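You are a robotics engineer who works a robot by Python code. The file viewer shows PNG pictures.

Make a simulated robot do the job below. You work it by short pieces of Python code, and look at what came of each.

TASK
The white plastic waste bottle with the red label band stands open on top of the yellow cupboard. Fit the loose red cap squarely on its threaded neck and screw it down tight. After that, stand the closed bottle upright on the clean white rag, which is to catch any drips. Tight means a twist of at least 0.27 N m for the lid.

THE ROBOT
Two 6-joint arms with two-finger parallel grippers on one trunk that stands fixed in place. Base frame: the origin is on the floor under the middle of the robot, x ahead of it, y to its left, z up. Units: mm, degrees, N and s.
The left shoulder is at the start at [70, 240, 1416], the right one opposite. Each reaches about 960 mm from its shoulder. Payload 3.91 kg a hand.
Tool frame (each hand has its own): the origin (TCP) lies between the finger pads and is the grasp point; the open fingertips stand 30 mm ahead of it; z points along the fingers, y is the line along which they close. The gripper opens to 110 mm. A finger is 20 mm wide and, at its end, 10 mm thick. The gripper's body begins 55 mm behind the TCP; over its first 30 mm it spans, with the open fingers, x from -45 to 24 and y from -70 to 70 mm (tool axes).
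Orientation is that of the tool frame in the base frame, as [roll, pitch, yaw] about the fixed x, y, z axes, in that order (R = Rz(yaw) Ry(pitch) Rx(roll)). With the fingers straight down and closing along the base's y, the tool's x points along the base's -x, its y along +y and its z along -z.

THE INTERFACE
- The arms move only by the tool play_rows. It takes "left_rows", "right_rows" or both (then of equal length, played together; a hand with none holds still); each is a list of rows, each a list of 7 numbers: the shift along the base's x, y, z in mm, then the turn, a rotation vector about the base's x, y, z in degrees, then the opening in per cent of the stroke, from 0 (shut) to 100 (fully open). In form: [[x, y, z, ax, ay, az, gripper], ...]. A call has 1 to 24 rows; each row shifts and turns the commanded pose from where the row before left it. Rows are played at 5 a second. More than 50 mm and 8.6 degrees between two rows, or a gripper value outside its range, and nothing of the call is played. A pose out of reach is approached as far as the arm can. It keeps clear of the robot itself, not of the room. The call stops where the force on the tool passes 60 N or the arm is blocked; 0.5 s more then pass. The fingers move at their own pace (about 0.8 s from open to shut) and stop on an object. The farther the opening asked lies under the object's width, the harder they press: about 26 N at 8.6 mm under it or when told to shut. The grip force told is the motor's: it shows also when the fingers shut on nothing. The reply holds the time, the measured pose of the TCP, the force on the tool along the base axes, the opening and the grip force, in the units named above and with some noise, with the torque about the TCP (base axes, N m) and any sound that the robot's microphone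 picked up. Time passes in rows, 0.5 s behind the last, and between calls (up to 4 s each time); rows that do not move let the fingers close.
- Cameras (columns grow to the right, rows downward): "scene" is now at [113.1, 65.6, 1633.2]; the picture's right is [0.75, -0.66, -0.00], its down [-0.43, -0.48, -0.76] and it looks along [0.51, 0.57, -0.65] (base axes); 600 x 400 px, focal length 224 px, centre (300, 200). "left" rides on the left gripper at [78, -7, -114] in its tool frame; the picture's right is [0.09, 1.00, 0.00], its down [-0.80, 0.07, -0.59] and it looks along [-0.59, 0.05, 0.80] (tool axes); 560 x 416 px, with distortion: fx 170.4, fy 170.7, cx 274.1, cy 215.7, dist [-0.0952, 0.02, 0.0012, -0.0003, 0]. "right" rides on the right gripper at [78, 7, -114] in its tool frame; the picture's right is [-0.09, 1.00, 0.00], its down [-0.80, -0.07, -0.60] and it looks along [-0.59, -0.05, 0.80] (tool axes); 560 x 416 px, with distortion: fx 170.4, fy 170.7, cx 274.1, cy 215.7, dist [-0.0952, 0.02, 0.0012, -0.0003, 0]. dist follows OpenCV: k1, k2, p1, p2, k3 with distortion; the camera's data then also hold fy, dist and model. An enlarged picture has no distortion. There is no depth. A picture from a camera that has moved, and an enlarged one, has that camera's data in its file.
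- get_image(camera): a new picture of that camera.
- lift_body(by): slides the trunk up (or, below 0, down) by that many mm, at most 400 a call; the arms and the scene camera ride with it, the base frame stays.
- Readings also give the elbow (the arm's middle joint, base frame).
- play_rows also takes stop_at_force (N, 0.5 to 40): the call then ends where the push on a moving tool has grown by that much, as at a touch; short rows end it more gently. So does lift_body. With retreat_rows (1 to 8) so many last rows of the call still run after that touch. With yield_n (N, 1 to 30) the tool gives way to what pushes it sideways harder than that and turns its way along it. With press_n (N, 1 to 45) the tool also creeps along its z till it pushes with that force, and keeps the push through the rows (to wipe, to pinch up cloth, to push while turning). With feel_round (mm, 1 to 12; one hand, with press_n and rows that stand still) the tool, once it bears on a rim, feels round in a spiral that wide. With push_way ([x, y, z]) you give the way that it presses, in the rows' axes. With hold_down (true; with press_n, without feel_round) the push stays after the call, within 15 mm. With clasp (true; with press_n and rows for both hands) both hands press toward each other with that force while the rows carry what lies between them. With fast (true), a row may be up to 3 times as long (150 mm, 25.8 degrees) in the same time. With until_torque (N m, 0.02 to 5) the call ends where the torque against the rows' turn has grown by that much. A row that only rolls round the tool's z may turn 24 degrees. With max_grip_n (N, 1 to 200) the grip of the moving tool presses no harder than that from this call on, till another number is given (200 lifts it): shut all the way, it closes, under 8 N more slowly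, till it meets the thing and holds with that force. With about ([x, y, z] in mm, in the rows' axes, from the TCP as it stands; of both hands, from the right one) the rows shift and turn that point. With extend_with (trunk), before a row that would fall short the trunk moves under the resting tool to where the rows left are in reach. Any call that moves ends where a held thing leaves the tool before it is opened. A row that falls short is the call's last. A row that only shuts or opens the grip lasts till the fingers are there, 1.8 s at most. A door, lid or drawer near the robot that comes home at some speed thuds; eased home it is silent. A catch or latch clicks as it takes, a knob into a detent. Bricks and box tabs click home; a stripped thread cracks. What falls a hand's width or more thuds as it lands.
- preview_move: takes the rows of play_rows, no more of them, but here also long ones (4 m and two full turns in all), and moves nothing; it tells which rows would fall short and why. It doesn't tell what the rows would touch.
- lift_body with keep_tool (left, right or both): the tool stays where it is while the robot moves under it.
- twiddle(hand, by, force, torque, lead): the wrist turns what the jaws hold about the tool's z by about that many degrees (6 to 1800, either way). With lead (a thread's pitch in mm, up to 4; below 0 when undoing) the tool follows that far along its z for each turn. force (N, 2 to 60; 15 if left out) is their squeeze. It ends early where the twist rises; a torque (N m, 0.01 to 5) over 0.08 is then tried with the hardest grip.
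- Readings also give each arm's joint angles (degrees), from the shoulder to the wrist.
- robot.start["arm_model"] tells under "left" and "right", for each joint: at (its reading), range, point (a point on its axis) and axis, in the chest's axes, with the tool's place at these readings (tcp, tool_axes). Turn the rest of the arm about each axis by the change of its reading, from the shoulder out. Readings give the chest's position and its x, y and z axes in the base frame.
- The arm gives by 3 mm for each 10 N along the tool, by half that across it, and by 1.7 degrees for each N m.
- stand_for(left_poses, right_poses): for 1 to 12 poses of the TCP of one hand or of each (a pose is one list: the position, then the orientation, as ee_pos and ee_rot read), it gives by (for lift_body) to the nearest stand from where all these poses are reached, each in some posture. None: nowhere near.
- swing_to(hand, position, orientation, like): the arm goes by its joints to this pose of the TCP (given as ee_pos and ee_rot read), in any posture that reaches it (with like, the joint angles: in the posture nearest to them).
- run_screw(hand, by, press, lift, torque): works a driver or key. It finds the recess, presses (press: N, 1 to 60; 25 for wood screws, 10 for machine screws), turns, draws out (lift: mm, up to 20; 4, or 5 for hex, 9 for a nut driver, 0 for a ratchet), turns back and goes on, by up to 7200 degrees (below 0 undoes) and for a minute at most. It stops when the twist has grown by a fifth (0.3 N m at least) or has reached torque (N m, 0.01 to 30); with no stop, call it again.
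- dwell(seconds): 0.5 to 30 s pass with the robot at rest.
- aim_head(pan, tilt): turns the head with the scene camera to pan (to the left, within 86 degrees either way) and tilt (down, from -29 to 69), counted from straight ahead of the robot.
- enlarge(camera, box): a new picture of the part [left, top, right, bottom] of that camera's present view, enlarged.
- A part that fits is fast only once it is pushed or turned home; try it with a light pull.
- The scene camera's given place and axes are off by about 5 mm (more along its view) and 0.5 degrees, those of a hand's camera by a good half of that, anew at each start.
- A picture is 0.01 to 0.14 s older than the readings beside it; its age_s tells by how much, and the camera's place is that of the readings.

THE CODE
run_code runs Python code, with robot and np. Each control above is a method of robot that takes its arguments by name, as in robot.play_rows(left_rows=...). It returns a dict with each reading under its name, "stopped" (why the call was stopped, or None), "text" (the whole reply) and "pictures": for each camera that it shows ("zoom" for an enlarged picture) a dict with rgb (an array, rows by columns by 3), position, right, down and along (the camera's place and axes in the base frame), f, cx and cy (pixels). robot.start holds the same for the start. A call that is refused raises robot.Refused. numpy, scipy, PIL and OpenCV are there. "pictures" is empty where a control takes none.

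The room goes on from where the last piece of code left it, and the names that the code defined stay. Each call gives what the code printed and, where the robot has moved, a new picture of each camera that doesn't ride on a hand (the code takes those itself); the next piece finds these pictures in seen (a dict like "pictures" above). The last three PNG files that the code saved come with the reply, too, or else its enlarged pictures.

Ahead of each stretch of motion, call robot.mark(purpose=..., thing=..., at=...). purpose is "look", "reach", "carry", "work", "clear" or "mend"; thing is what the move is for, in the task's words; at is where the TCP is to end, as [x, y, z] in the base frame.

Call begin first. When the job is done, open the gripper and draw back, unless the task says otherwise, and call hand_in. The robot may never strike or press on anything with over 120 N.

Request:
begin()

```text
The code runs in /workdir/runs/start0.
t: 0.0
left_ee_pos: [450.3, 378.0, 1347.9]
left_ee_rot: [-180.0, -0.1, -180.0]
left_ft_force: [0.2, -0.4, -0.1]
left_moment: [-0.04, 0.01, 0.01]
left_finger_gap: 110.0
left_finger_force: 0.1
left_joint angles: [-12.4, 145.7, 0.0, 120.4, 136.7, -53.4, 20.8]
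left_elbow: [162.7, 469.8, 1740.9]
right_ee_pos: [684.7, -463.7, 1101.3]
right_ee_rot: [180.0, -0.1, -179.9]
right_ft_force: [0.2, 0.6, 0.9]
right_moment: [-0.01, 0.05, 0.01]
right_finger_gap: 109.7
right_finger_force: 0.1
right_joint angles: [45.2, 23.4, 0.0, 67.8, 17.9, -114.2, -9.5]
right_elbow: [350.3, -402.8, 1163.7]
trunk travel left (down, up): [-911.0, 29.0]
chest position: [4.9, 0.5, 1414.8]
chest axes: [[1.0, 0.0, -0.003], [0.0, 1.0, 0.0], [0.003, 0.0, 1.0]]
head pan, tilt: [48.4, 40.2]
at 0 s; pictures: scene
```

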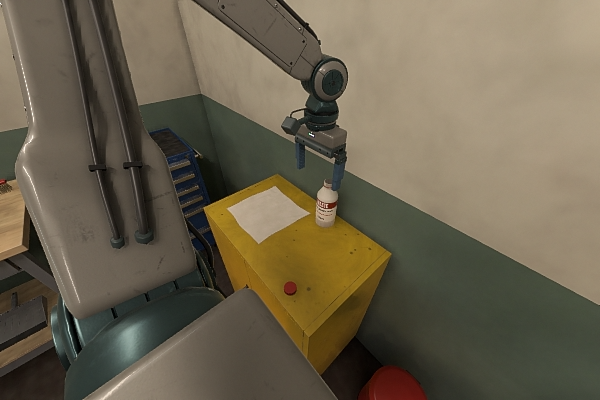

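```python
from PIL import Image
import json
print(robot.start.keys())
print(robot.start['arm_model'])
sc=robot.start['pictures']['scene']
print({k:v for k,v in sc.items() if k!='rgb'})
def save(p,name,s=1):
    im=Image.fromarray(np.asarray(p['rgb']).astype(np.uint8))
    if s!=1: im=im.resize((int(im.width*s),int(im.height*s)),Image.LANCZOS)
    im.save(name)
def meta(p): return {k:v for k,v in p.items() if k!='rgb'}
z0=robot.enlarge(camera='scene',box=[190,150,410,340])['pictures']['zoom']
print(meta(z0),z0['rgb'].shape)
save(z0,'z0.png')
L0=robot.get_image(camera='left')['pictures']['left']; R0=robot.get_image(camera='right')['pictures']['right']
print(meta(L0),meta(R0))
save(L0,'L0.png',2);save(R0,'R0.png',2)
```

```text
dict_keys(['stopped', 'text', 't', 'left_ee_pos', 'left_ee_rot', 'left_ft_force', 'left_moment', 'left_finger_gap', 'left_finger_force', 'left_joint angles', 'left_elbow', 'right_ee_pos', 'right_ee_rot', 'right_ft_force', 'right_moment', 'right_finger_gap', 'right_finger_force', 'right_joint angles', 'right_elbow', 'trunk travel left (down, up)', 'chest position', 'chest axes', 'head pan, tilt', 'pictures', 'arm_model'])
{'left': {'at': [-12.38, 145.66, 0.0, 120.41, 136.74, -53.42, 20.77], 'range': [[-66.0, 170.0], [-23.0, 147.0], [0.0, 0.0], [2.0, 144.0], [-164.0, 164.0], [-115.0, 115.0], [-172.0, 172.0]], 'point': [[65.7, 165.7, 0.9], [65.7, 239.9, 0.9], [87.2, 309.3, 100.2], [156.9, 471.2, 327.6], [256.7, 448.1, 271.3], [441.4, 378.2, 126.6], [441.8, 378.1, 71.6]], 'axis': [[0.0, -1.0, 0.0], [0.9774, 0.0, -0.2115], [0.0, 0.0, 0.0], [-0.1193, 0.8257, -0.5513], [-0.7545, 0.2855, 0.5909], [-0.3553, -0.9347, -0.002], [-0.0066, 0.0003, 1.0]], 'slides': [False, False, False, False, False, False, False], 'tcp': [442.7, 378.1, -63.4], 'tool_axes': [[-1.0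, 0.0008, -0.0066], [0.0008, 1.0, -0.0003], [0.0066, -0.0003, -1.0]]}, 'right': {'at': [45.16, 23.4, 0.0, 67.79, 17.91, -114.2, -9.46], 'range': [[-66.0, 170.0], [-23.0, 147.0], [0.0, 0.0], [2.0, 144.0], [-164.0, 164.0], [-115.0, 115.0], [-172.0, 172.0]], 'point': [[65.7, -165.9, 0.9], [65.7, -240.1, 0.9], [146.0, -288.9, -78.5], [347.4, -402.9, -249.4], [457.6, -427.5, -219.0], [677.3, -464.3, -117.5], [677.6, -464.3, -172.5]], 'axis': [[0.0, -1.0, 0.0], [-0.703, 0.0, -0.7112], [0.0, 0.0, 0.0], [-0.2824, -0.9178, 0.2791], [0.8976, -0.1501, 0.4145], [-0.1646, -0.9864, -0.0008], [0.0051, -0.0001, -1.0]], 'slides': [False, False, False, False, False, False, False], 'tcp': [678.3, -464.3, -307.5], 'tool_axes': [[-1.0, 0.0004, -0.0051], [0.0004, 1.0, -0.0001], [0.0051, -0.0001, -1.0]]}}
{'position': array([ 113.1,   65.6, 1633.2]), 'right': array([ 0.7478, -0.6639, -0.0022]), 'down': array([-0.4307, -0.4826, -0.7627]), 'along': array([ 0.5052,  0.5713, -0.6468]), 'f': 223.5, 'cx': 300.0, 'cy': 200.0, 'age_s': 0.046}
{'position': array([ 113.1,   65.6, 1633.2]), 'right': array([ 0.7478, -0.6639, -0.0022]), 'down': array([-0.4307, -0.4826, -0.7627]), 'along': array([ 0.5052,  0.5713, -0.6468]), 'f': 470.5, 'cx': 300.0, 'cy': 105.3, 'age_s': 0.046} (400, 600, 3)
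{'position': array([ 373.8,  372.1, 1462.1]), 'right': array([-8.810e-02,  9.961e-01, -5.000e-04]), 'down': array([0.801 , 0.0711, 0.5944]), 'along': array([ 0.5922,  0.0519, -0.8041]), 'f': 170.4, 'cx': 274.1, 'cy': 215.7, 'fy': 170.7, 'dist': array([-0.0952,  0.02  ,  0.0012, -0.0003,  0.    ]), 'model': 'radial', 'age_s': 0.045} {'position': array([ 606.5, -457.5, 1217.3]), 'right': array([ 8.720e-02,  9.962e-01, -3.000e-04]), 'down': array([ 0.8013, -0.0699,  0.5942]), 'along': array([ 0.5919, -0.0521, -0.8043]), 'f': 170.4, 'cx': 274.1, 'cy': 215.7, 'fy': 170.7, 'dist': array([-0.0952,  0.02  ,  0.0012, -0.0003,  0.    ]), 'model': 'radial', 'age_s': 0.041}
at 0 s; pictures: z0.png, L0.png, R0.png
```

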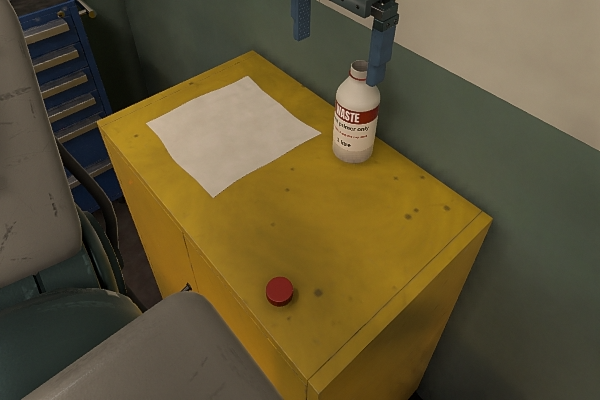

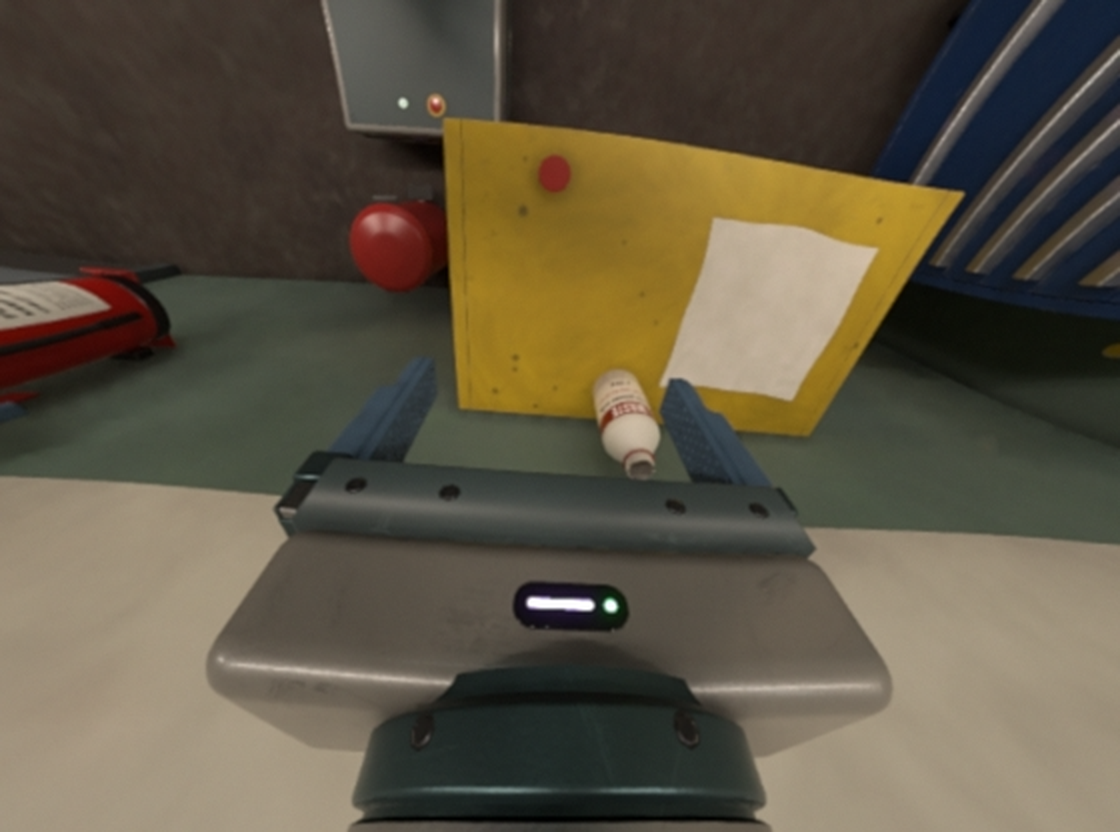

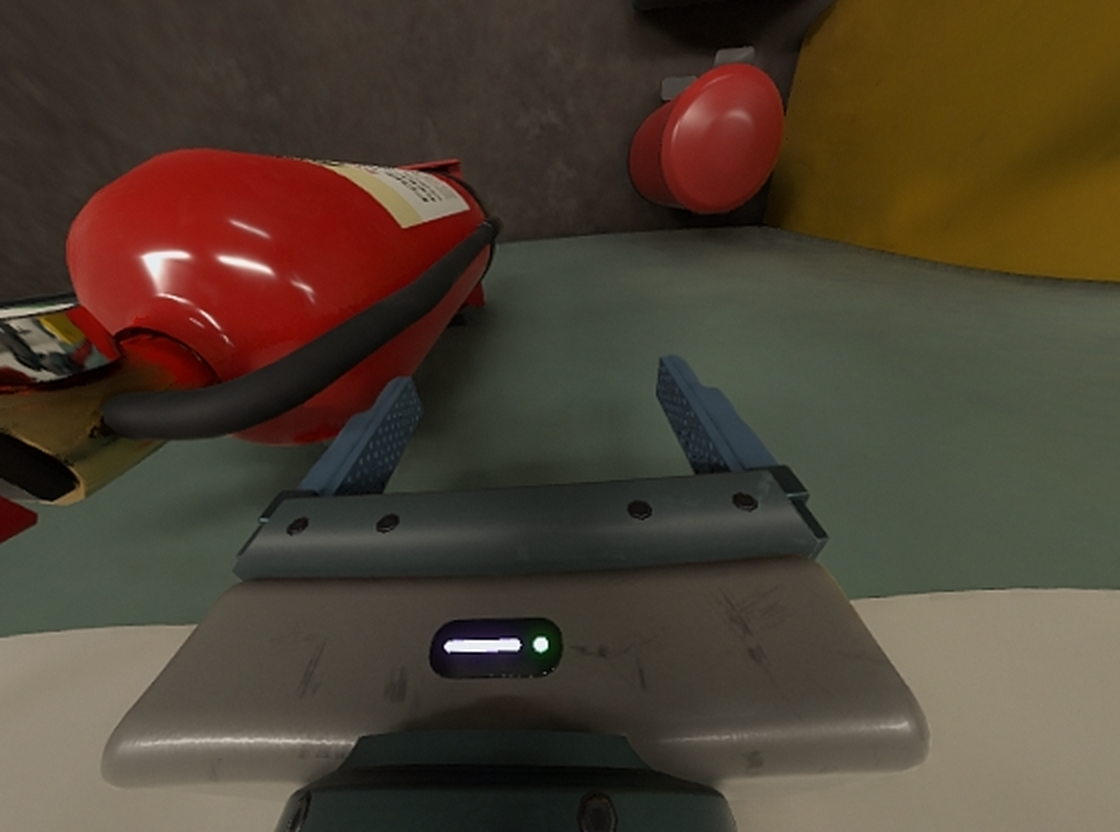

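```python
import cv2
from scipy.spatial.transform import Rotation as Rot
def ray(p,u,v):
    if 'dist' in p and p.get('dist') is not None and np.any(p['dist']):
        K=np.array([[p['f'],0,p['cx']],[0,p.get('fy',p['f']),p['cy']],[0,0,1]])
        q=cv2.undistortPointsIter(np.array([[[u,v]]],float),K,np.array(p['dist'],float),None,None,(cv2.TERM_CRITERIA_COUNT|cv2.TERM_CRITERIA_EPS,100,1e-9))[0,0]
    else:
        q=[(u-p['cx'])/p['f'],(v-p['cy'])/p.get('fy',p['f'])]
    d=np.array(p['right'])*q[0]+np.array(p['down'])*q[1]+np.array(p['along'])
    return np.array(p['position'],float),d/np.linalg.norm(d)
def proj(p,X):
    X=np.atleast_2d(X)-np.array(p['position'])
    z=X@p['along'];x=X@p['right']/z;y=X@p['down']/z
    if 'dist' in p and p.get('dist') is not None:
        k1,k2,p1,p2,k3=p['dist'];r=x*x+y*y;s=1+k1*r+k2*r*r+k3*r**3
        x,y=x*s+2*p1*x*y+p2*(r+2*x*x),y*s+p1*(r+2*y*y)+2*p2*x*y
    return np.stack([x*p['f']+p['cx'],y*p.get('fy',p['f'])+p['cy']],1)
def tri(*rs):
    A=np.zeros((3,3));b=np.zeros(3)
    for o,d in rs:
        M=np.eye(3)-np.outer(d,d);A+=M;b+=M@o
    X=np.linalg.solve(A,b)
    return X.round(1),[round(float(np.linalg.norm(np.cross(X-o,d))),1) for o,d in rs]
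def atz(r,z):
    o,d=r;return (o+d*(z-o[2])/d[2]).round(1)
zb=robot.enlarge(camera='scene',box=[282,174,372,234])['pictures']['zoom']
zc=robot.enlarge(camera='scene',box=[245,258,335,318])['pictures']['zoom']
lb=robot.enlarge(camera='left',box=[270,178,360,245])['pictures']['zoom']
lc=robot.enlarge(camera='left',box=[232,53,322,120])['pictures']['zoom']
for p in (zb,zc,lb,lc): print(meta(p),p['rgb'].shape)
save(zb,'zb.png',2);save(lb,'lb.png',2)
im=Image.new('RGB',(1160,416));im.paste(Image.fromarray(zc['rgb']),(0,0));im.paste(Image.fromarray(lc['rgb']),(600,0));im.save('c.png')
```

```text
{'position': array([ 113.1,   65.6, 1633.2]), 'right': array([ 0.7478, -0.6639, -0.0022]), 'down': array([-0.4307, -0.4826, -0.7627]), 'along': array([ 0.5052,  0.5713, -0.6468]), 'f': 1489.9, 'cx': 120.0, 'cy': 173.3, 'age_s': 0.046} (400, 600, 3)
{'position': array([ 113.1,   65.6, 1633.2]), 'right': array([ 0.7478, -0.6639, -0.0022]), 'down': array([-0.4307, -0.4826, -0.7627]), 'along': array([ 0.5052,  0.5713, -0.6468]), 'f': 1489.9, 'cx': 366.7, 'cy': -386.7, 'age_s': 0.046} (400, 600, 3)
{'position': array([ 373.8,  372.1, 1462.1]), 'right': array([-8.810e-02,  9.961e-01, -5.000e-04]), 'down': array([0.801 , 0.0711, 0.5944]), 'along': array([ 0.5922,  0.0519, -0.8041]), 'f': 1024.3, 'cx': 26.1, 'cy': 233.6, 'age_s': 0.045} (414, 560, 3)
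{'position': array([ 373.8,  372.1, 1462.1]), 'right': array([-8.810e-02,  9.961e-01, -5.000e-04]), 'down': array([0.801 , 0.0711, 0.5944]), 'along': array([ 0.5922,  0.0519, -0.8041]), 'f': 885.5, 'cx': 262.7, 'cy': 926.1, 'age_s': 0.045} (414, 560, 3)
at 0 s; pictures: zb.png, lb.png, c.png
```

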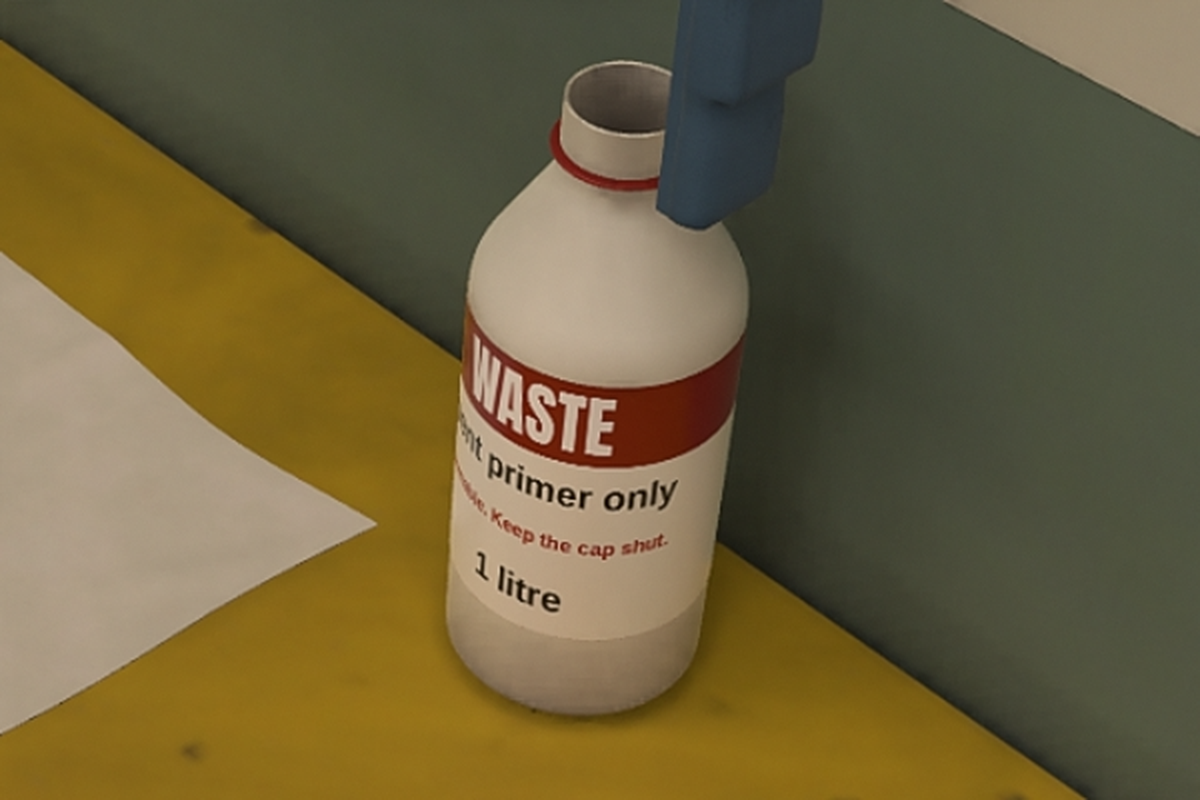

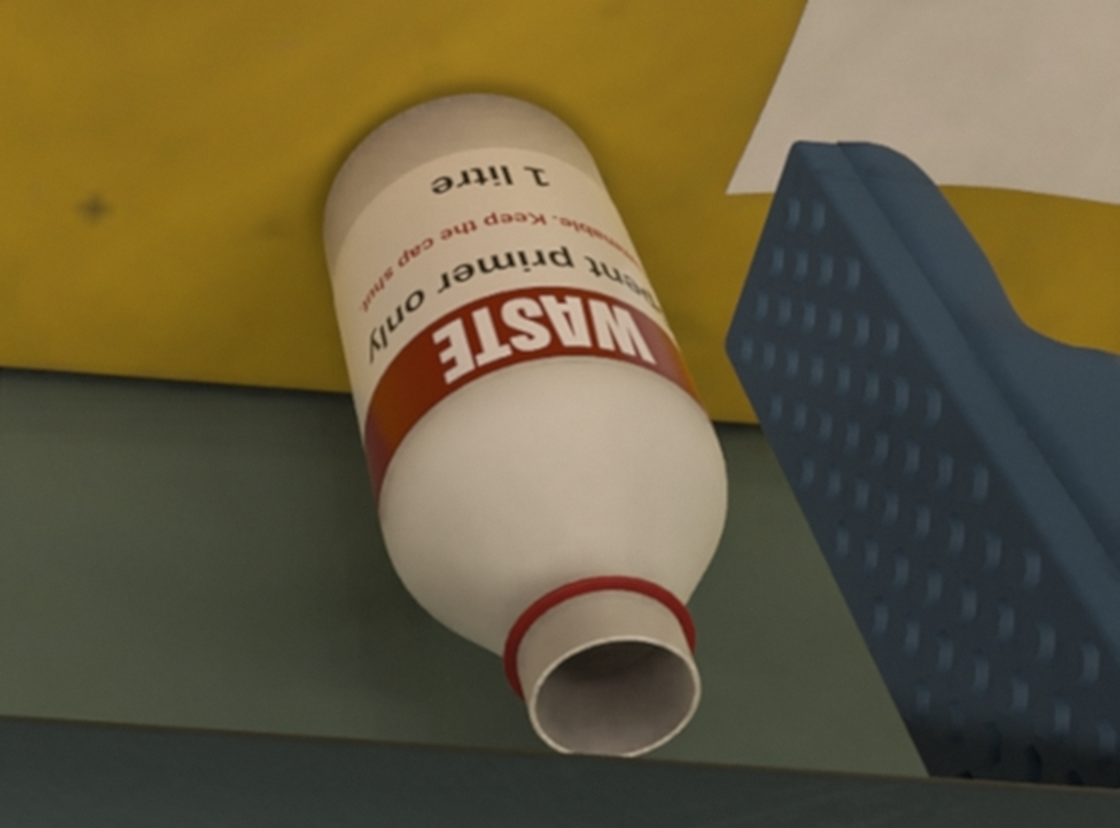

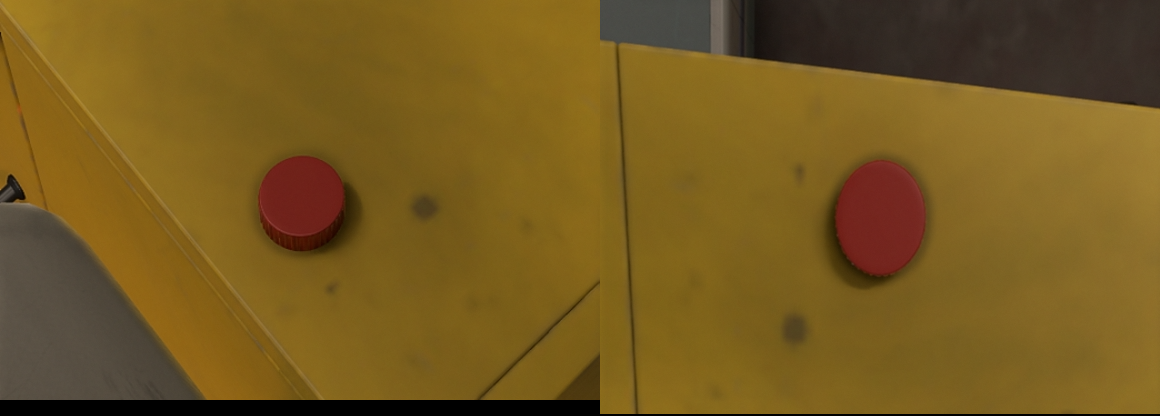

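```python
print('cap top',tri(ray(zc,302,195.5),ray(lc,281,217)))
print('spot',tri(ray(zc,425,207),ray(lc,194,329)))
print('spot2',tri(ray(zc,332,288),ray(lc,200,172)))
print('neck',tri(ray(zb,625/2,98/2),ray(lb,614/2,698/2)))
print('rag corner',tri(ray(zb,377/2,523/2),ray(lb,726/2,194/2)))
print('spot3',tri(ray(zb,191/2,750/2),ray(lb,95/2,208/2)))
for n,a,b in [('rag1',(146,123),(878,248)),('rag2',(247,76),(792,401)),('rag3',(321,133),(661,386)),('rag4',(213,197),(714,218)),
  ('c1',(97,121),(964,191)),('c2',(253,50),(810,436)),('c3',(493,219),(459,408)),('c4',(319,394),(444,118))]:
    print(n,tri(ray(z0,*a),ray(L0,b[0]/2,b[1]/2)))
```

```text
cap top (array([349.5, 380.6, 905.8]), [2.7, 2.7])
spot (array([399.1, 339.3, 890.7]), [3.3, 3.3])
spot2 (array([334.8, 339.5, 889.8]), [3.1, 3.1])
neck (array([ 673.5,  525.4, 1123.3]), [2.2, 2.2])
rag corner (array([664.6, 611.3, 894.3]), [2.8, 2.8])
spot3 (array([ 448.2,  391.7, 1189.4]), [67.5, 67.5])
rag1 (array([381.1, 904.8, 894.4]), [3.1, 3.1])
rag2 (array([676.4, 911.3, 881.2]), [2.9, 2.9])
rag3 (array([666.7, 616.7, 889.2]), [1.8, 1.8])
rag4 (array([378.2, 621.3, 893.1]), [3.1, 3.1])
c1 (array([297.5, 980.2, 899. ]), [3.9, 3.9])
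c2 (array([755.7, 992.5, 889.4]), [0.3, 0.3])
c3 (array([748.9, 227.8, 890.6]), [3.2, 3.2])
c4 (array([296.8, 229.8, 887.7]), [3.0, 3.0])
at 0 s; pictures: none, as the robot has not moved
```

```python
def xz(r):
    o,d=r; return o[[0,2]].round(1), round(d[2]/d[0],4)
for n,p,pts in [('sc',sc,[(230,111),(400,199),(500,252),(590,300)]),('L',L0,[(25,239.5),(125,244.5),(430,265),(540,269.5)]),('R',R0,[(20,317),(80,312),(450,298),(540,293.5)])]:
    for q in pts: 
        r=ray(p,*q); o,d=r
        print(n,xz(r), [(o+d*(x-o[0])/d[0]).round(0) for x in (760,800,840)])
print('floor line')
print(atz(ray(L0,125,139),0),atz(ray(L0,215,143),0),atz(ray(R0,300,117),0),atz(ray(R0,370,113),0))
# reach
def down(yaw): return [180,0,180+yaw]
for nm,P in [('cap',[350,380,922]),('neck',[673,525,1140]),('neck hi',[673,525,1190]),('rag',[525,763,1140])]:
    print(nm,robot.stand_for(left_poses=[P+down(0)])['text'])
print(robot.stand_for(left_poses=[[350,380,922]+down(0),[673,525,1140]+down(0),[673,525,1190]+down(0),[525,763,1140]+down(0)])['text'])
e=Rot.from_matrix(np.array([[0,0,1],[1,0,0],[0,1,0]]).T).as_euler('xyz',degrees=True)
print(e)
for P in ([673,525,980],[500,300,980],[600,240,1000],[500,150,1100]):
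    print(P,robot.stand_for(right_poses=[P+list(e)])['text'])
zh=robot.enlarge(camera='scene',box=[240,85,400,195])['pictures']['zoom'];save(zh,'zh.png',2)
```

```text
sc (array([ 113.1, 1633.2]), np.float64(-0.7738)) [array([ 760., 1486., 1133.]), array([ 800., 1574., 1102.]), array([ 840., 1661., 1071.])]
sc (array([ 113.1, 1633.2]), np.float64(-0.7655)) [array([ 760.,  278., 1138.]), array([ 800.,  291., 1107.]), array([ 840.,  304., 1077.])]
sc (array([ 113.1, 1633.2]), np.float64(-0.7692)) [array([ 760.,  -16., 1136.]), array([ 800.,  -21., 1105.]), array([ 840.,  -26., 1074.])]
sc (array([ 113.1, 1633.2]), np.float64(-0.7725)) [array([ 760., -190., 1133.]), array([ 800., -205., 1103.]), array([ 840., -221., 1072.])]
L (array([ 373.8, 1462.1]), np.float64(-0.829)) [array([ 760., -334., 1142.]), array([ 800., -408., 1109.]), array([ 840., -481., 1076.])]
L (array([ 373.8, 1462.1]), np.float64(-0.8502)) [array([ 760.,  -39., 1134.]), array([ 800.,  -81., 1100.]), array([ 840., -124., 1066.])]
L (array([ 373.8, 1462.1]), np.float64(-0.8199)) [array([ 760.,  917., 1145.]), array([ 800.,  973., 1113.]), array([ 840., 1030., 1080.])]
L (array([ 373.8, 1462.1]), np.float64(-0.8355)) [array([ 760., 1346., 1139.]), array([ 800., 1447., 1106.]), array([ 840., 1548., 1073.])]
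R (array([ 606.5, 1217.3]), np.float64(-0.4272)) [array([ 760., -733., 1152.]), array([ 800., -805., 1135.]), array([ 840., -877., 1118.])]
R (array([ 606.5, 1217.3]), np.float64(-0.4359)) [array([ 760., -671., 1150.]), array([ 800., -726., 1133.]), array([ 840., -782., 1116.])]
R (array([ 606.5, 1217.3]), np.float64(-0.4352)) [array([ 760., -313., 1150.]), array([ 800., -275., 1133.]), array([ 840., -238., 1116.])]
R (array([ 606.5, 1217.3]), np.float64(-0.4432)) [array([ 760., -238., 1149.]), array([ 800., -181., 1132.]), array([ 840., -123., 1114.])]
floor line
[ 750.3 -873.9   -0. ] [747.1 -88.    0. ] [ 737.6 -303.5    0. ] [738.4 149.6   0. ]
cap by: 0.0
neck by: 0.0
neck hi by: None
rag by: 0.0
by: None
[-90. -90.   0.]
[673, 525, 980] by: None
[500, 300, 980] by: None
[600, 240, 1000] by: None
[500, 150, 1100] by: -800.0
at 0 s; pictures: scene, zh.png
```

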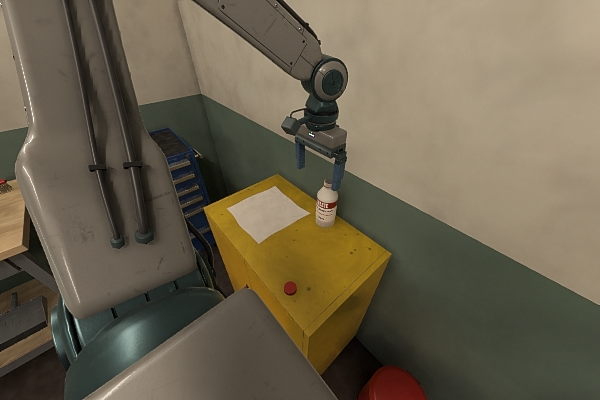

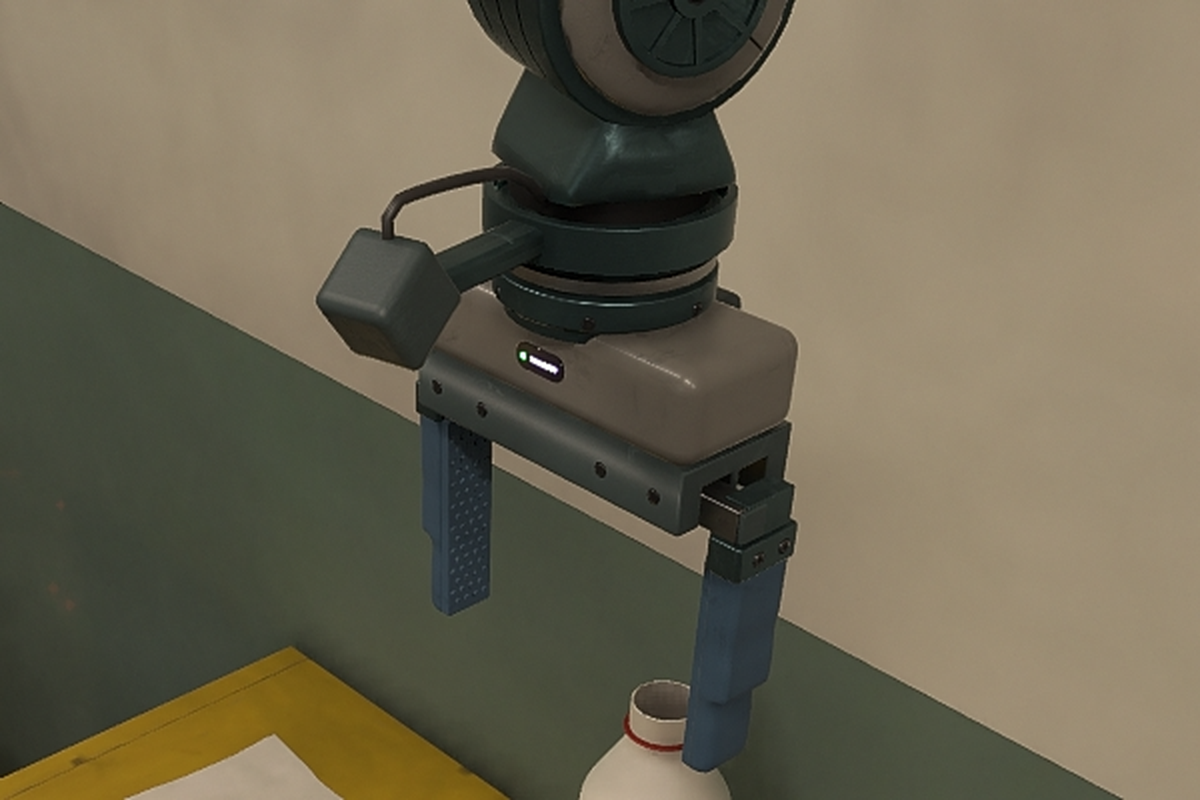

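```python
from scipy.optimize import least_squares
AM=robot.start['arm_model']
CP=np.array(robot.start['chest position']);CA=np.array(robot.start['chest axes']).T
def fk(side,q,dz=0,full=False):
    m=AM[side];R=np.eye(3);t=np.zeros(3);pts=[]
    for i in range(7):
        a=np.array(m['axis'][i]);p=np.array(m['point'][i])
        pts.append(R@p+t)
        if np.linalg.norm(a)<.5: continue
        Ri=Rot.from_rotvec(a/np.linalg.norm(a)*np.radians(q[i]-m['at'][i])).as_matrix()
        t=t+R@(p-Ri@p);R=R@Ri
    P=CP+[0,0,dz]+CA@(R@np.array(m['tcp'])+t);T=CA@R@np.array(m['tool_axes']).T
    if full: return P,T,[CP+[0,0,dz]+CA@p for p in pts]
    return P,T
print(fk('left',AM['left']['at']))
idx=[0,1,3,4,5,6]
def ik(side,P,T,q0,dz=0,bounded=True):
    rg=np.array(AM[side]['range'])[idx]
    def f(x):
        q=np.zeros(7);q[idx]=x;p,t=fk(side,q,dz)
        return np.r_[p-P,Rot.from_matrix(t@T.T).as_rotvec()*300]
    x0=np.clip(np.array(q0,float)[idx],rg[:,0]+.01,rg[:,1]-.01)
    s=least_squares(f,x0,bounds=(rg[:,0],rg[:,1]) if bounded else (-np.inf,np.inf),max_nfev=60)
    q=np.zeros(7);q[idx]=s.x
    return q,np.linalg.norm(s.fun)
def Td(yaw): return Rot.from_euler('xyz',down(yaw),degrees=True).as_matrix()
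rng=np.random.default_rng(0)
def allik(side,P,T,dz=0,n=16):
    rg=np.array(AM[side]['range']);out=[]
    for k in range(n):
        q,e=ik(side,np.array(P,float),T,rng.uniform(rg[:,0],rg[:,1]),dz)
        if e<1 and not any(np.abs(q-o).max()<2 for o in out): out.append(q.round(0))
    return out
np.set_printoptions(suppress=True,linewidth=150)
for nm,P in [('start',[450,378,1348]),('cap',[350,380,922]),('cap hi',[350,380,1000]),('neck',[673,525,1140]),('neck hi',[673,525,1165]),('rag',[525,763,1140]),('mid',[520,450,1140]),('mid hi',[520,450,1175])]:
    print(nm,allik('left',P,Td(0)))
```

```text
(array([ 447.4098,  378.6   , 1350.0719]), array([[-1.0000198e+00,  7.9910000e-04,  3.6000000e-03],
       [ 8.0000000e-04,  1.0000000e+00, -3.0000000e-04],
       [-3.6000000e-03, -3.0240000e-04, -1.0000198e+00]]))
start [array([ -13.,  146.,    0.,  120.,  -43.,   53., -160.]), array([-13., 146.,   0., 120., 137., -53.,  20.])]
cap [array([-15.,  32.,   0., 118.,  31., -99.,  14.]), array([ -15.,   32.,    0.,  118., -149.,   99., -166.])]
cap hi [array([ -12.,   41.,    0.,  126.,   42., -105.,   24.]), array([-65., 139.,   0., 126.,  44., -23., 100.]), array([ -12.,   41.,    0.,  126., -138.,  105., -156.]), array([ -65.,  139.,    0.,  126., -136.,   23.,  -80.])]
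neck []
neck hi []
rag [array([  37.,   57.,    0.,   56.,   44., -105.,  -29.]), array([-59., 123.,   0.,  56., -31.,  56., 146.]), array([-59., 123.,   0.,  56., 149., -56., -34.]), array([  37.,   57.,    0.,   56., -137.,  105.,  151.])]
mid [array([-46., 142.,   0., 105., 128., -33.,  17.])]
mid hi [array([-41., 141.,   0., 106., 129., -38.,  16.])]
at 0 s; pictures: none, as the robot has not moved
```

```python
qU=[-45,140,0,90,140,-45,10];qD=[20,40,0,80,30,-105,0]
for nm,P in [('cap',[350,380,922]),('cap hi',[350,380,1000]),('neck',[673,525,1135]),('neck hi',[673,525,1165]),('rag',[525,763,1140])]:
  for dz in (29,0,-100,-300):
    a=ik('left',np.array(P,float),Td(0),qU,dz,False);b=ik('left',np.array(P,float),Td(0),qD,dz,False)
    print(nm,dz,a[0].round(1),round(a[1],1),b[0].round(1),round(b[1],1))
r=robot.preview_move(left_rows=[[-100,2,-350,0,0,0,70],[0,0,-76,0,0,0,70],[0,0,60,0,0,0,70],[323,145,190,0,0,0,70],[0,0,-35,0,0,0,70]]);print(r['text'])
```

```text
cap 29 [-84.5 150.5   0.  113.8 188.2  19.2 -37.1] 0.0 [-15.4  29.6   0.  113.8  28.5 -95.5  11.5] 0.0
cap 0 [-79.7 147.7   0.  117.6  16.5 -19.6 132.6] 0.0 [-15.   32.3   0.  117.6  31.5 -98.5  14.5] 0.0
cap -100 [-60.8 136.1   0.  128.6  51.4 -25.7  91.5] 0.0 [ -11.3   44.     0.   128.6   45.3 -106.7   26.9] 0.0
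cap -300 [-13.5 113.9   0.  138.7  95.4 -63.3  50.3] 0.0 [-13.5 113.9   0.  138.7  95.4 -63.3  50.3] 0.0
cap hi 29 [-71.  142.4   0.  123.4  33.2 -21.3 112.6] 0.0 [ -13.7   37.7    0.   123.4   37.5 -103.    20.2] 0.0
cap hi 0 [-65.3 138.9   0.  126.4  43.7 -23.4 100.4] 0.0 [ -12.5   41.2    0.   126.5   41.8 -105.3   23.9] 0.0
cap hi -100 [-43.  125.3   0.  134.7  73.3 -38.6  67.1] 0.0 [  -5.4   54.8    0.   134.7   59.8 -109.7   37.6] 0.0
cap hi -300 [ -0.4 118.7   0.  137.3 110.1 -69.1  43.6] 0.0 [  30.2   61.4    0.   137.3   96.7 -130.2   57.6] 0.0
neck 29 [-68.4 151.1   0.   63.4 165.8 -46.6 -17.3] 0.0 [  46.    28.9    0.    63.4   21.2 -111.7  -13.5] 0.0
neck 0 [-64.9 150.7   0.   64.8 163.9 -48.6 -16.2] 0.0 [  47.8   29.3    0.    64.8   21.2 -114.9  -13.3] 0.0
neck -100 [-54.5 150.1   0.   66.6 159.8 -56.9 -13.7] 0.0 [  56.3   29.9    0.    66.6   19.7 -124.9  -14. ] 0.0
neck -300 [-41.9 153.    0.   56.3 159.9 -79.2 -14.9] 0.0 [  80.3   27.     0.    56.3    6.5 -137.4  -21.9] 0.0
neck hi 29 [-64.8 150.7   0.   64.8 163.9 -48.6 -16.1] 0.0 [  47.9   29.3    0.    64.8   21.2 -115.   -13.3] 0.0
neck hi 0 [-61.5 150.4   0.   65.8 162.3 -50.8 -15.2] 0.0 [  50.1   29.6    0.    65.8   21.1 -118.1  -13.3] 0.0
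neck hi -100 [-51.8 150.2   0.   66.2 159.2 -59.8 -13.4] 0.0 [  59.3   29.8    0.    66.3   18.6 -127.5  -14.6] 0.0
neck hi -300 [-41.3 153.8   0.   52.8 160.4 -83.2 -15.6] 0.0 [  84.6   26.2    0.    52.8    3.5 -137.9  -23.5] 0.0
rag 29 [-63.8 124.3   0.   55.  153.1 -53.7 -36. ] 0.0 [  35.5   55.7    0.    55.    43.5 -102.3  -29. ] 0.0
rag 0 [-58.7 123.3   0.   56.5 148.5 -56.3 -33.7] 0.0 [  37.4   56.7    0.    56.5   43.5 -105.4  -28.6] 0.0
rag -100 [-44.2 122.    0.   58.2 138.6 -66.9 -29. ] 0.0 [  47.8   58.     0.    58.3   39.4 -116.3  -29.8] 0.0
rag -300 [-32.9 129.3   0.   45.9 139.4 -88.8 -32.6] 0.0 [  83.5   50.8    0.    45.9    6.8 -131.6  -46.1] 0.0
left hand would fall short: row 2, 3, 4, 5 (row 2: joint 1 at its end (1 is at the shoulder); short by 71.0 mm and 0.0 degrees; another posture of the arm reaches the last pose; with extend_with the robot looks for a place from which the rows are in reach)
at 0 s; pictures: scene
```

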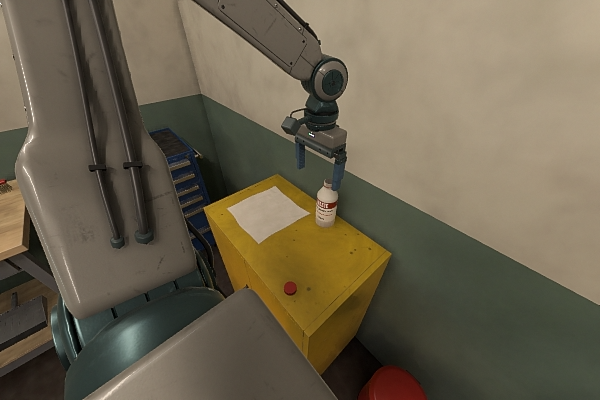

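```python
q0=np.array(robot.start['left_joint angles'])
q1,e=ik('left',np.array([350,380,1000.]),Td(100),[-12,41,0,126,42,-105,124]);print(q1,e)
for s in np.linspace(0,1,11):
    P,T,pts=fk('left',q0+(q1-q0)*s,full=True);print(round(s,1),P.round(0),T[:,2].round(2),pts[3].round(0),pts[5].round(0))
# reference pictures for later calibration
la=robot.enlarge(camera='left',box=[210,45,350,150])['pictures']['zoom']
ld=robot.enlarge(camera='left',box=[215,135,355,240])['pictures']['zoom']
le=robot.enlarge(camera='left',box=[320,85,495,225])['pictures']['zoom']
save(la,'la.png',2);save(ld,'ld.png',2);save(le,'le.png',2)
zd=robot.enlarge(camera='scene',box=[265,215,400,345])['pictures']['zoom']
ze=robot.enlarge(camera='scene',box=[198,168,318,248])['pictures']['zoom']
zf=robot.enlarge(camera='scene',box=[275,205,395,285])['pictures']['zoom']
r0=robot.get_image(camera='left');print(r0['text'])
```

```text
[ -12.46654383   41.16994544    0.          126.45225269   41.77507091 -105.250972    123.92346142] 4.866253092128498e-13
0.0 [ 448.  379. 1350.] [ 0.  0. -1.] [ 163.  471. 1742.] [ 447.  379. 1540.]
0.1 [ 432.  407. 1320.] [-0.03 -0.02 -1.  ] [ 153.  529. 1696.] [ 438.  411. 1510.]
0.2 [ 418.  431. 1286.] [-0.06 -0.03 -1.  ] [ 140.  577. 1640.] [ 429.  436. 1476.]
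0.3 [ 406.  448. 1248.] [-0.07 -0.03 -1.  ] [ 127.  614. 1576.] [ 419.  455. 1438.]
0.4 [ 396.  459. 1209.] [-0.07 -0.03 -1.  ] [ 111.  638. 1507.] [ 408.  465. 1398.]
0.5 [ 387.  462. 1168.] [-0.05 -0.03 -1.  ] [  95.  650. 1435.] [ 397.  468. 1357.]
0.6 [ 379.  459. 1128.] [-0.04 -0.03 -1.  ] [  79.  647. 1362.] [ 386.  464. 1318.]
0.7 [ 372.  448. 1090.] [-0.02 -0.02 -1.  ] [  64.  632. 1291.] [ 376.  452. 1280.]
0.8 [ 366.  431. 1055.] [-0.   -0.01 -1.  ] [  49.  603. 1224.] [ 366.  434. 1245.]
0.9 [ 358.  408. 1025.] [ 0.   -0.01 -1.  ] [  35.  562. 1163.] [ 358.  409. 1215.]
1.0 [ 350.  380. 1000.] [-0. -0. -1.] [  24.  510. 1110.] [ 350.  380. 1190.]
taken
at 0 s; pictures: la.png, ld.png, le.png
```

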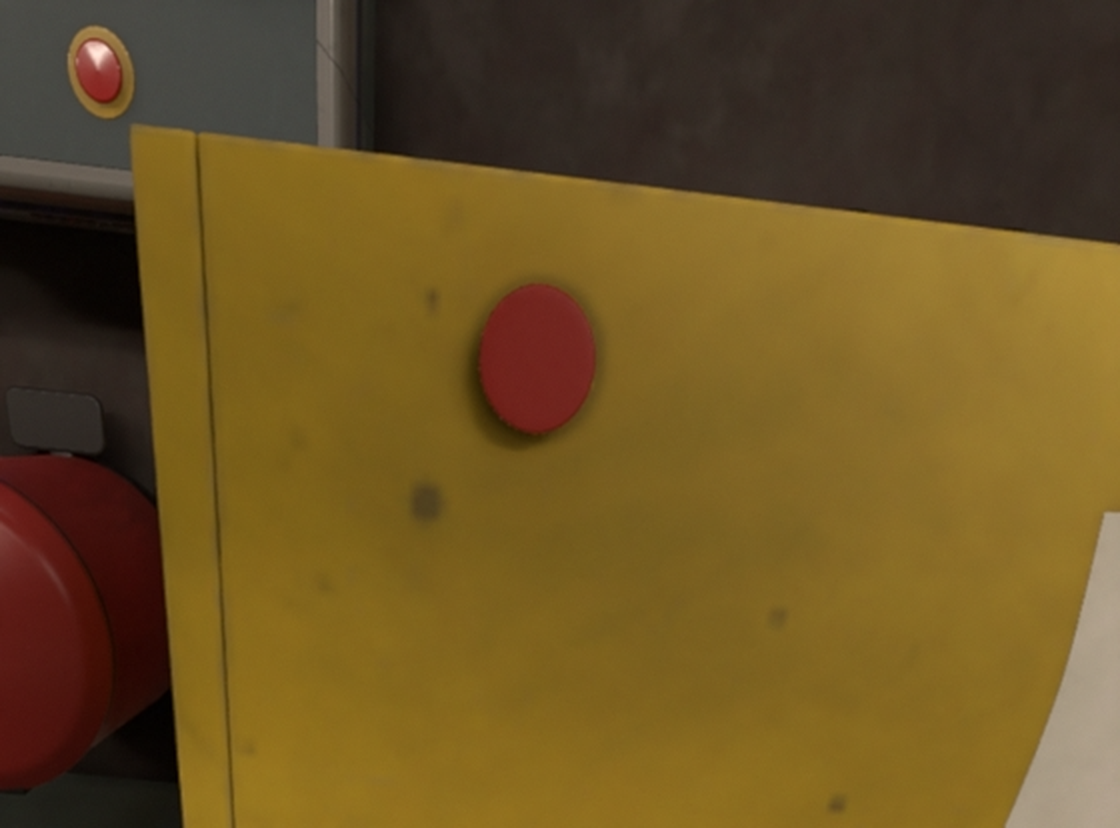

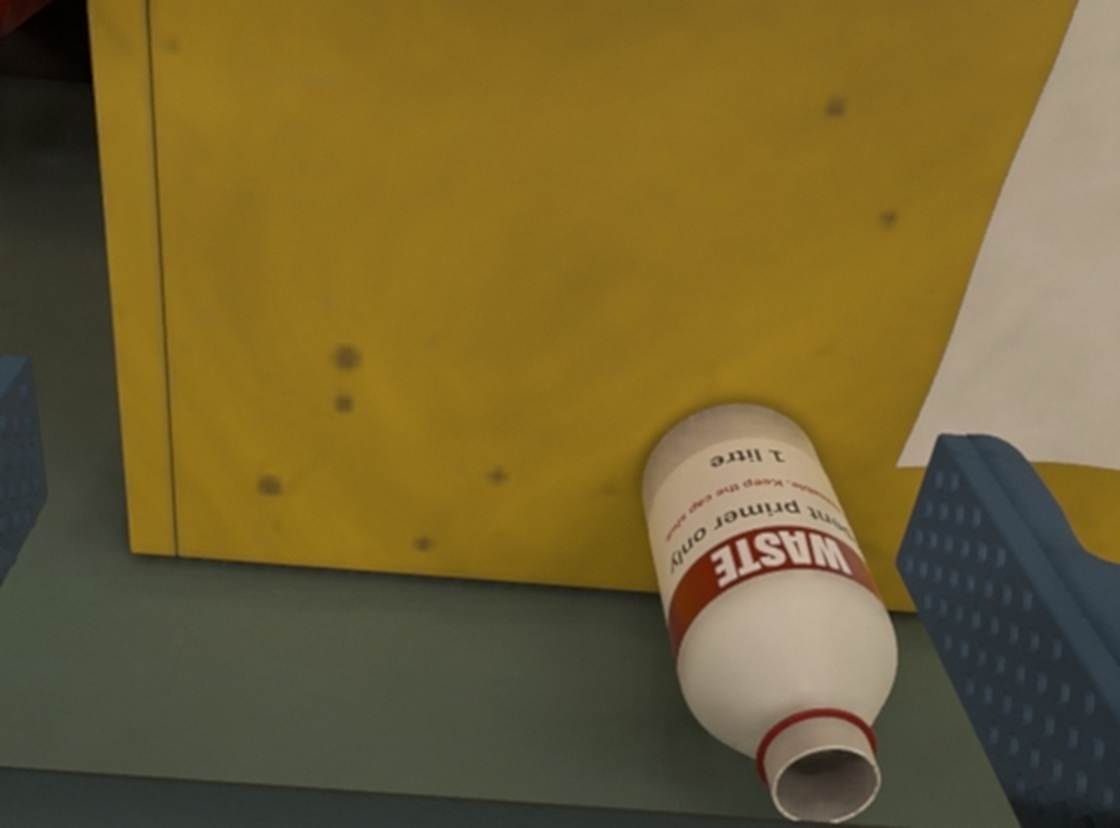

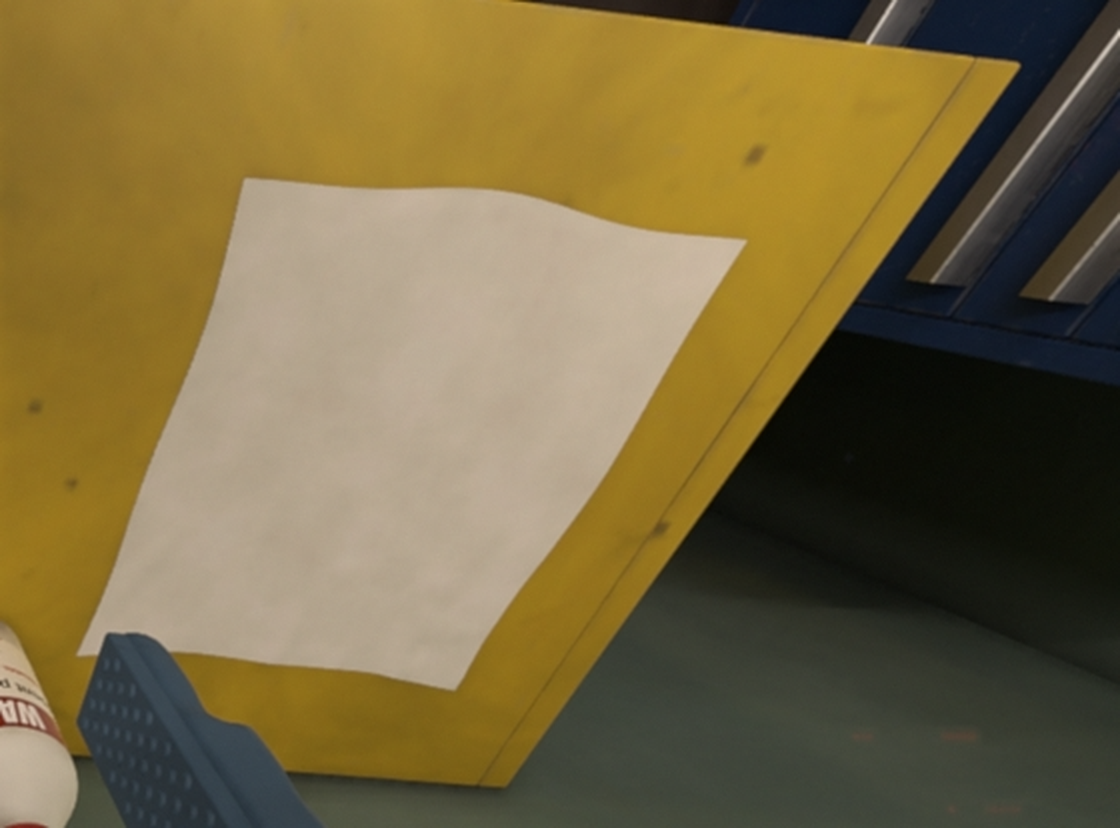

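```python
robot.mark(purpose='reach',thing='red cap',at=[350,380,924])
r=robot.swing_to(hand='left',position=[350,380,990],orientation=[180,0,-80],like=[float(x) for x in q1])
print(r['text'])
r1=r
L1=robot.get_image(camera='left')['pictures']['left'];save(L1,'L1.png',2);print(meta(L1))
```

```text
Traceback (most recent call last):
  File "code8", line 3, in <module>
    r=robot.swing_to(hand='left',position=[350,380,990],orientation=[180,0,-80],like=[float(x) for x in q1])
Refused: it found no way there; nothing moved
at 0 s; pictures: scene
```

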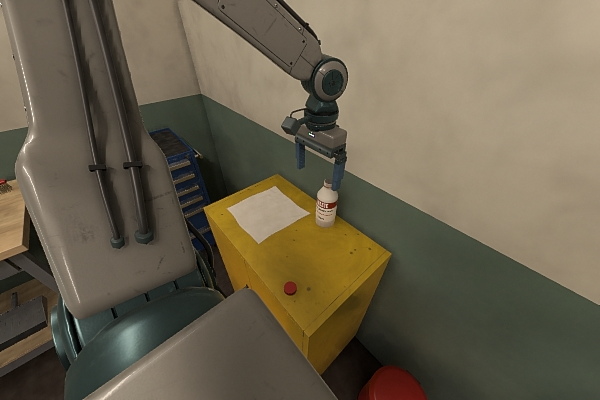

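```python
for P in ([350,380,990],[350,380,924],[673,525,1140],[673,525,1160]):
    print(P,[(y,robot.stand_for(left_poses=[P+down(y)])['by']) for y in (-120,-90,-45,0,45,90,100,120)])
for y in (0,100):
    print(robot.preview_move(left_rows=[[-100,2,-358,0,0,y,70]])['text'])
    print(robot.preview_move(left_rows=[[-100,2,-424,0,0,y,70]])['text'])
```

```text
[350, 380, 990] [(-120, 0.0), (-90, 0.0), (-45, 0.0), (0, 0.0), (45, 0.0), (90, 0.0), (100, 0.0), (120, 0.0)]
[350, 380, 924] [(-120, 0.0), (-90, 0.0), (-45, 0.0), (0, 0.0), (45, 0.0), (90, 0.0), (100, 0.0), (120, 0.0)]
[673, 525, 1140] [(-120, 0.0), (-90, 0.0), (-45, 0.0), (0, 0.0), (45, 0.0), (90, 0.0), (100, 0.0), (120, 0.0)]
[673, 525, 1160] [(-120, None), (-90, None), (-45, None), (0, None), (45, None), (90, None), (100, None), (120, None)]
left hand would fall short: row 1 (row 1: joint 1 at its end (1 is at the shoulder); short by 3.0 mm and 0.0 degrees; another posture of the arm reaches the last pose; with extend_with the robot looks for a place from which the rows are in reach)
left hand would fall short: row 1 (row 1: joint 1 at its end (1 is at the shoulder); short by 70.0 mm and 0.0 degrees; another posture of the arm reaches the last pose; with extend_with the robot looks for a place from which the rows are in reach)
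left hand would fall short: row 1 (row 1: joint 6 at its end (1 is at the shoulder); short by 46.0 mm and 12.0 degrees; another posture of the arm reaches the last pose; with extend_with the robot looks for a place from which the rows are in reach)
left hand would fall short: row 1 (row 1: joint 6 at its end (1 is at the shoulder); short by 88.0 mm and 21.0 degrees; another posture of the arm reaches the last pose; with extend_with the robot looks for a place from which the rows are in reach)
at 0 s; pictures: scene
```

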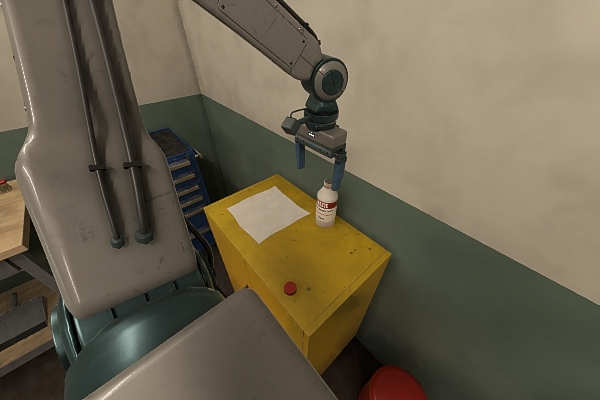

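```python
robot.mark(purpose='reach',thing='red cap',at=[350,380,924])
done=False
for P,y in [([350,380,975],100),([350,380,985],90),([370,400,985],90),([350,380,985],60),([350,380,985],30),([350,380,985],0)]:
    q1,e=ik('left',np.array(P,float),Td(y),[-12,41,0,126,42,-105,24+y])
    try:
        r=robot.swing_to(hand='left',position=P,orientation=[180,0,((180+y+180)%360)-180],like=[round(float(x),1) for x in q1])
        print(P,y);print(r['text']);done=True;break
    except robot.Refused as ex: print(P,y,ex)
if done:
    r1=r
    L1=robot.get_image(camera='left')['pictures']['left'];save(L1,'L1.png',2);print(meta(L1))
```

```text
[350, 380, 975] 100 it found no way there; nothing moved
[350, 380, 985] 90 it found no way there; nothing moved
[370, 400, 985] 90 it found no way there; nothing moved
[350, 380, 985] 60 it found no way there; nothing moved
[350, 380, 985] 30 it found no way there; nothing moved
[350, 380, 985] 0 it found no way there; nothing moved
at 0 s; pictures: scene
```

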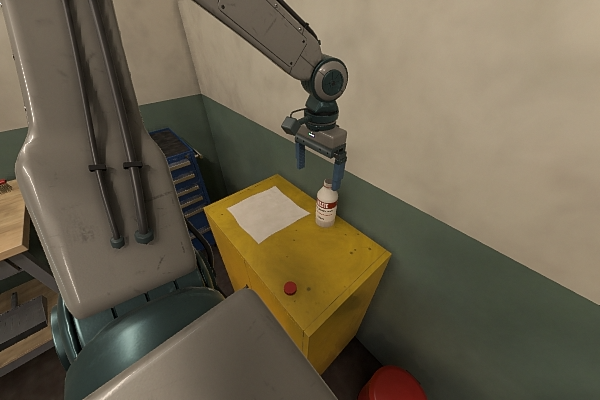

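```python
def Rof(r,side='left'): return Rot.from_euler('xyz',r[side+'_ee_rot'],degrees=True)
q1,e=ik('left',np.array([350,380,990.]),Td(100),[-12,41,0,126,42,-105,124])
Ps=[];Rs=[]
for s in np.linspace(0,1,21):
    P,T=fk('left',q0+(q1-q0)*s);Ps.append(P);Rs.append(Rot.from_matrix(T))
rows=[list(Ps[i+1]-Ps[i])+list((Rs[i+1]*Rs[i].inv()).as_rotvec(degrees=True))+[70] for i in range(20)]
rows=[[float(x) for x in w] for w in rows]
print(robot.preview_move(left_rows=rows+[[0,0,-66,0,0,0,70]])['text'])
print(robot.preview_move(left_rows=rows[:6])['text'])
print(Ps[6],(q0+(q1-q0)*.3).round())
```

```text
left hand would fall short: row 19, 20, 21 (row 19: joint 6 at its end (1 is at the shoulder); short by 11.0 mm and 4.0 degrees; another posture of the arm reaches the last pose; with extend_with the robot looks for a place from which the rows are in reach)
every row is in reach
[ 408.11134111  450.03735247 1246.66527374] [-13. 114.   0. 122. 108. -69.  51.]
at 0 s; pictures: scene
```

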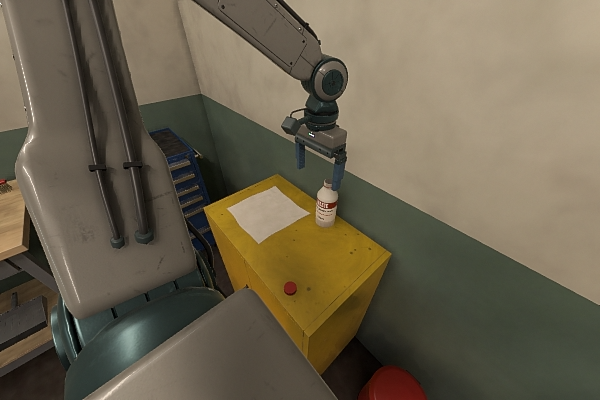

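```python
robot.mark(purpose='reach',thing='red cap',at=[350,380,924])
done=False
try:
    r=robot.swing_to(hand='left',position=[350,380,980],orientation=[180,0,-80]);done=True
except robot.Refused as ex: print(ex)
if not done:
    r=robot.play_rows(left_rows=rows[:6]);print(r['text'])
    rA=r;LA=robot.get_image(camera='left')['pictures']['left'];save(LA,'LA.png',2)
else:
    print(r['text']);r1=r
    L1=robot.get_image(camera='left')['pictures']['left'];save(L1,'L1.png',2);print(meta(L1))
```

```text
it found no way there; nothing moved
t: 2.7
left_ee_pos: [409.9, 450.0, 1246.7]
left_ee_rot: [-179.2, -4.2, -159.0]
left_ft_force: [0.1, 0.5, 0.4]
left_moment: [-0.01, 0.0, 0.02]
left_finger_gap: 76.7
left_finger_force: 0.0
left_joint angles: [-11.8, 113.2, 0.0, 122.0, 107.7, -69.6, 51.3]
left_elbow: [124.3, 616.7, 1571.5]
right_ee_pos: [684.4, -463.2, 1101.3]
right_ee_rot: [180.0, -0.1, -179.9]
right_ft_force: [-0.4, 0.1, 0.3]
right_moment: [0.0, -0.01, -0.01]
right_finger_gap: 109.7
right_finger_force: 0.0
right_joint angles: [45.2, 23.4, 0.0, 67.7, 17.9, -114.2, -9.5]
right_elbow: [350.3, -402.8, 1163.7]
left joints allow a turn about the tool's z of: [220.0, -120.0]
trunk travel left (down, up): [-911.0, 29.0]
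chest position: [3.7, 0.9, 1414.7]
chest axes: [[1.0, 0.0, -0.0027], [0.0, 1.0, -0.0005], [0.0027, 0.0005, 1.0]]
head pan, tilt: [48.4, 40.2]
at 3 s; pictures: scene, LA.png
```

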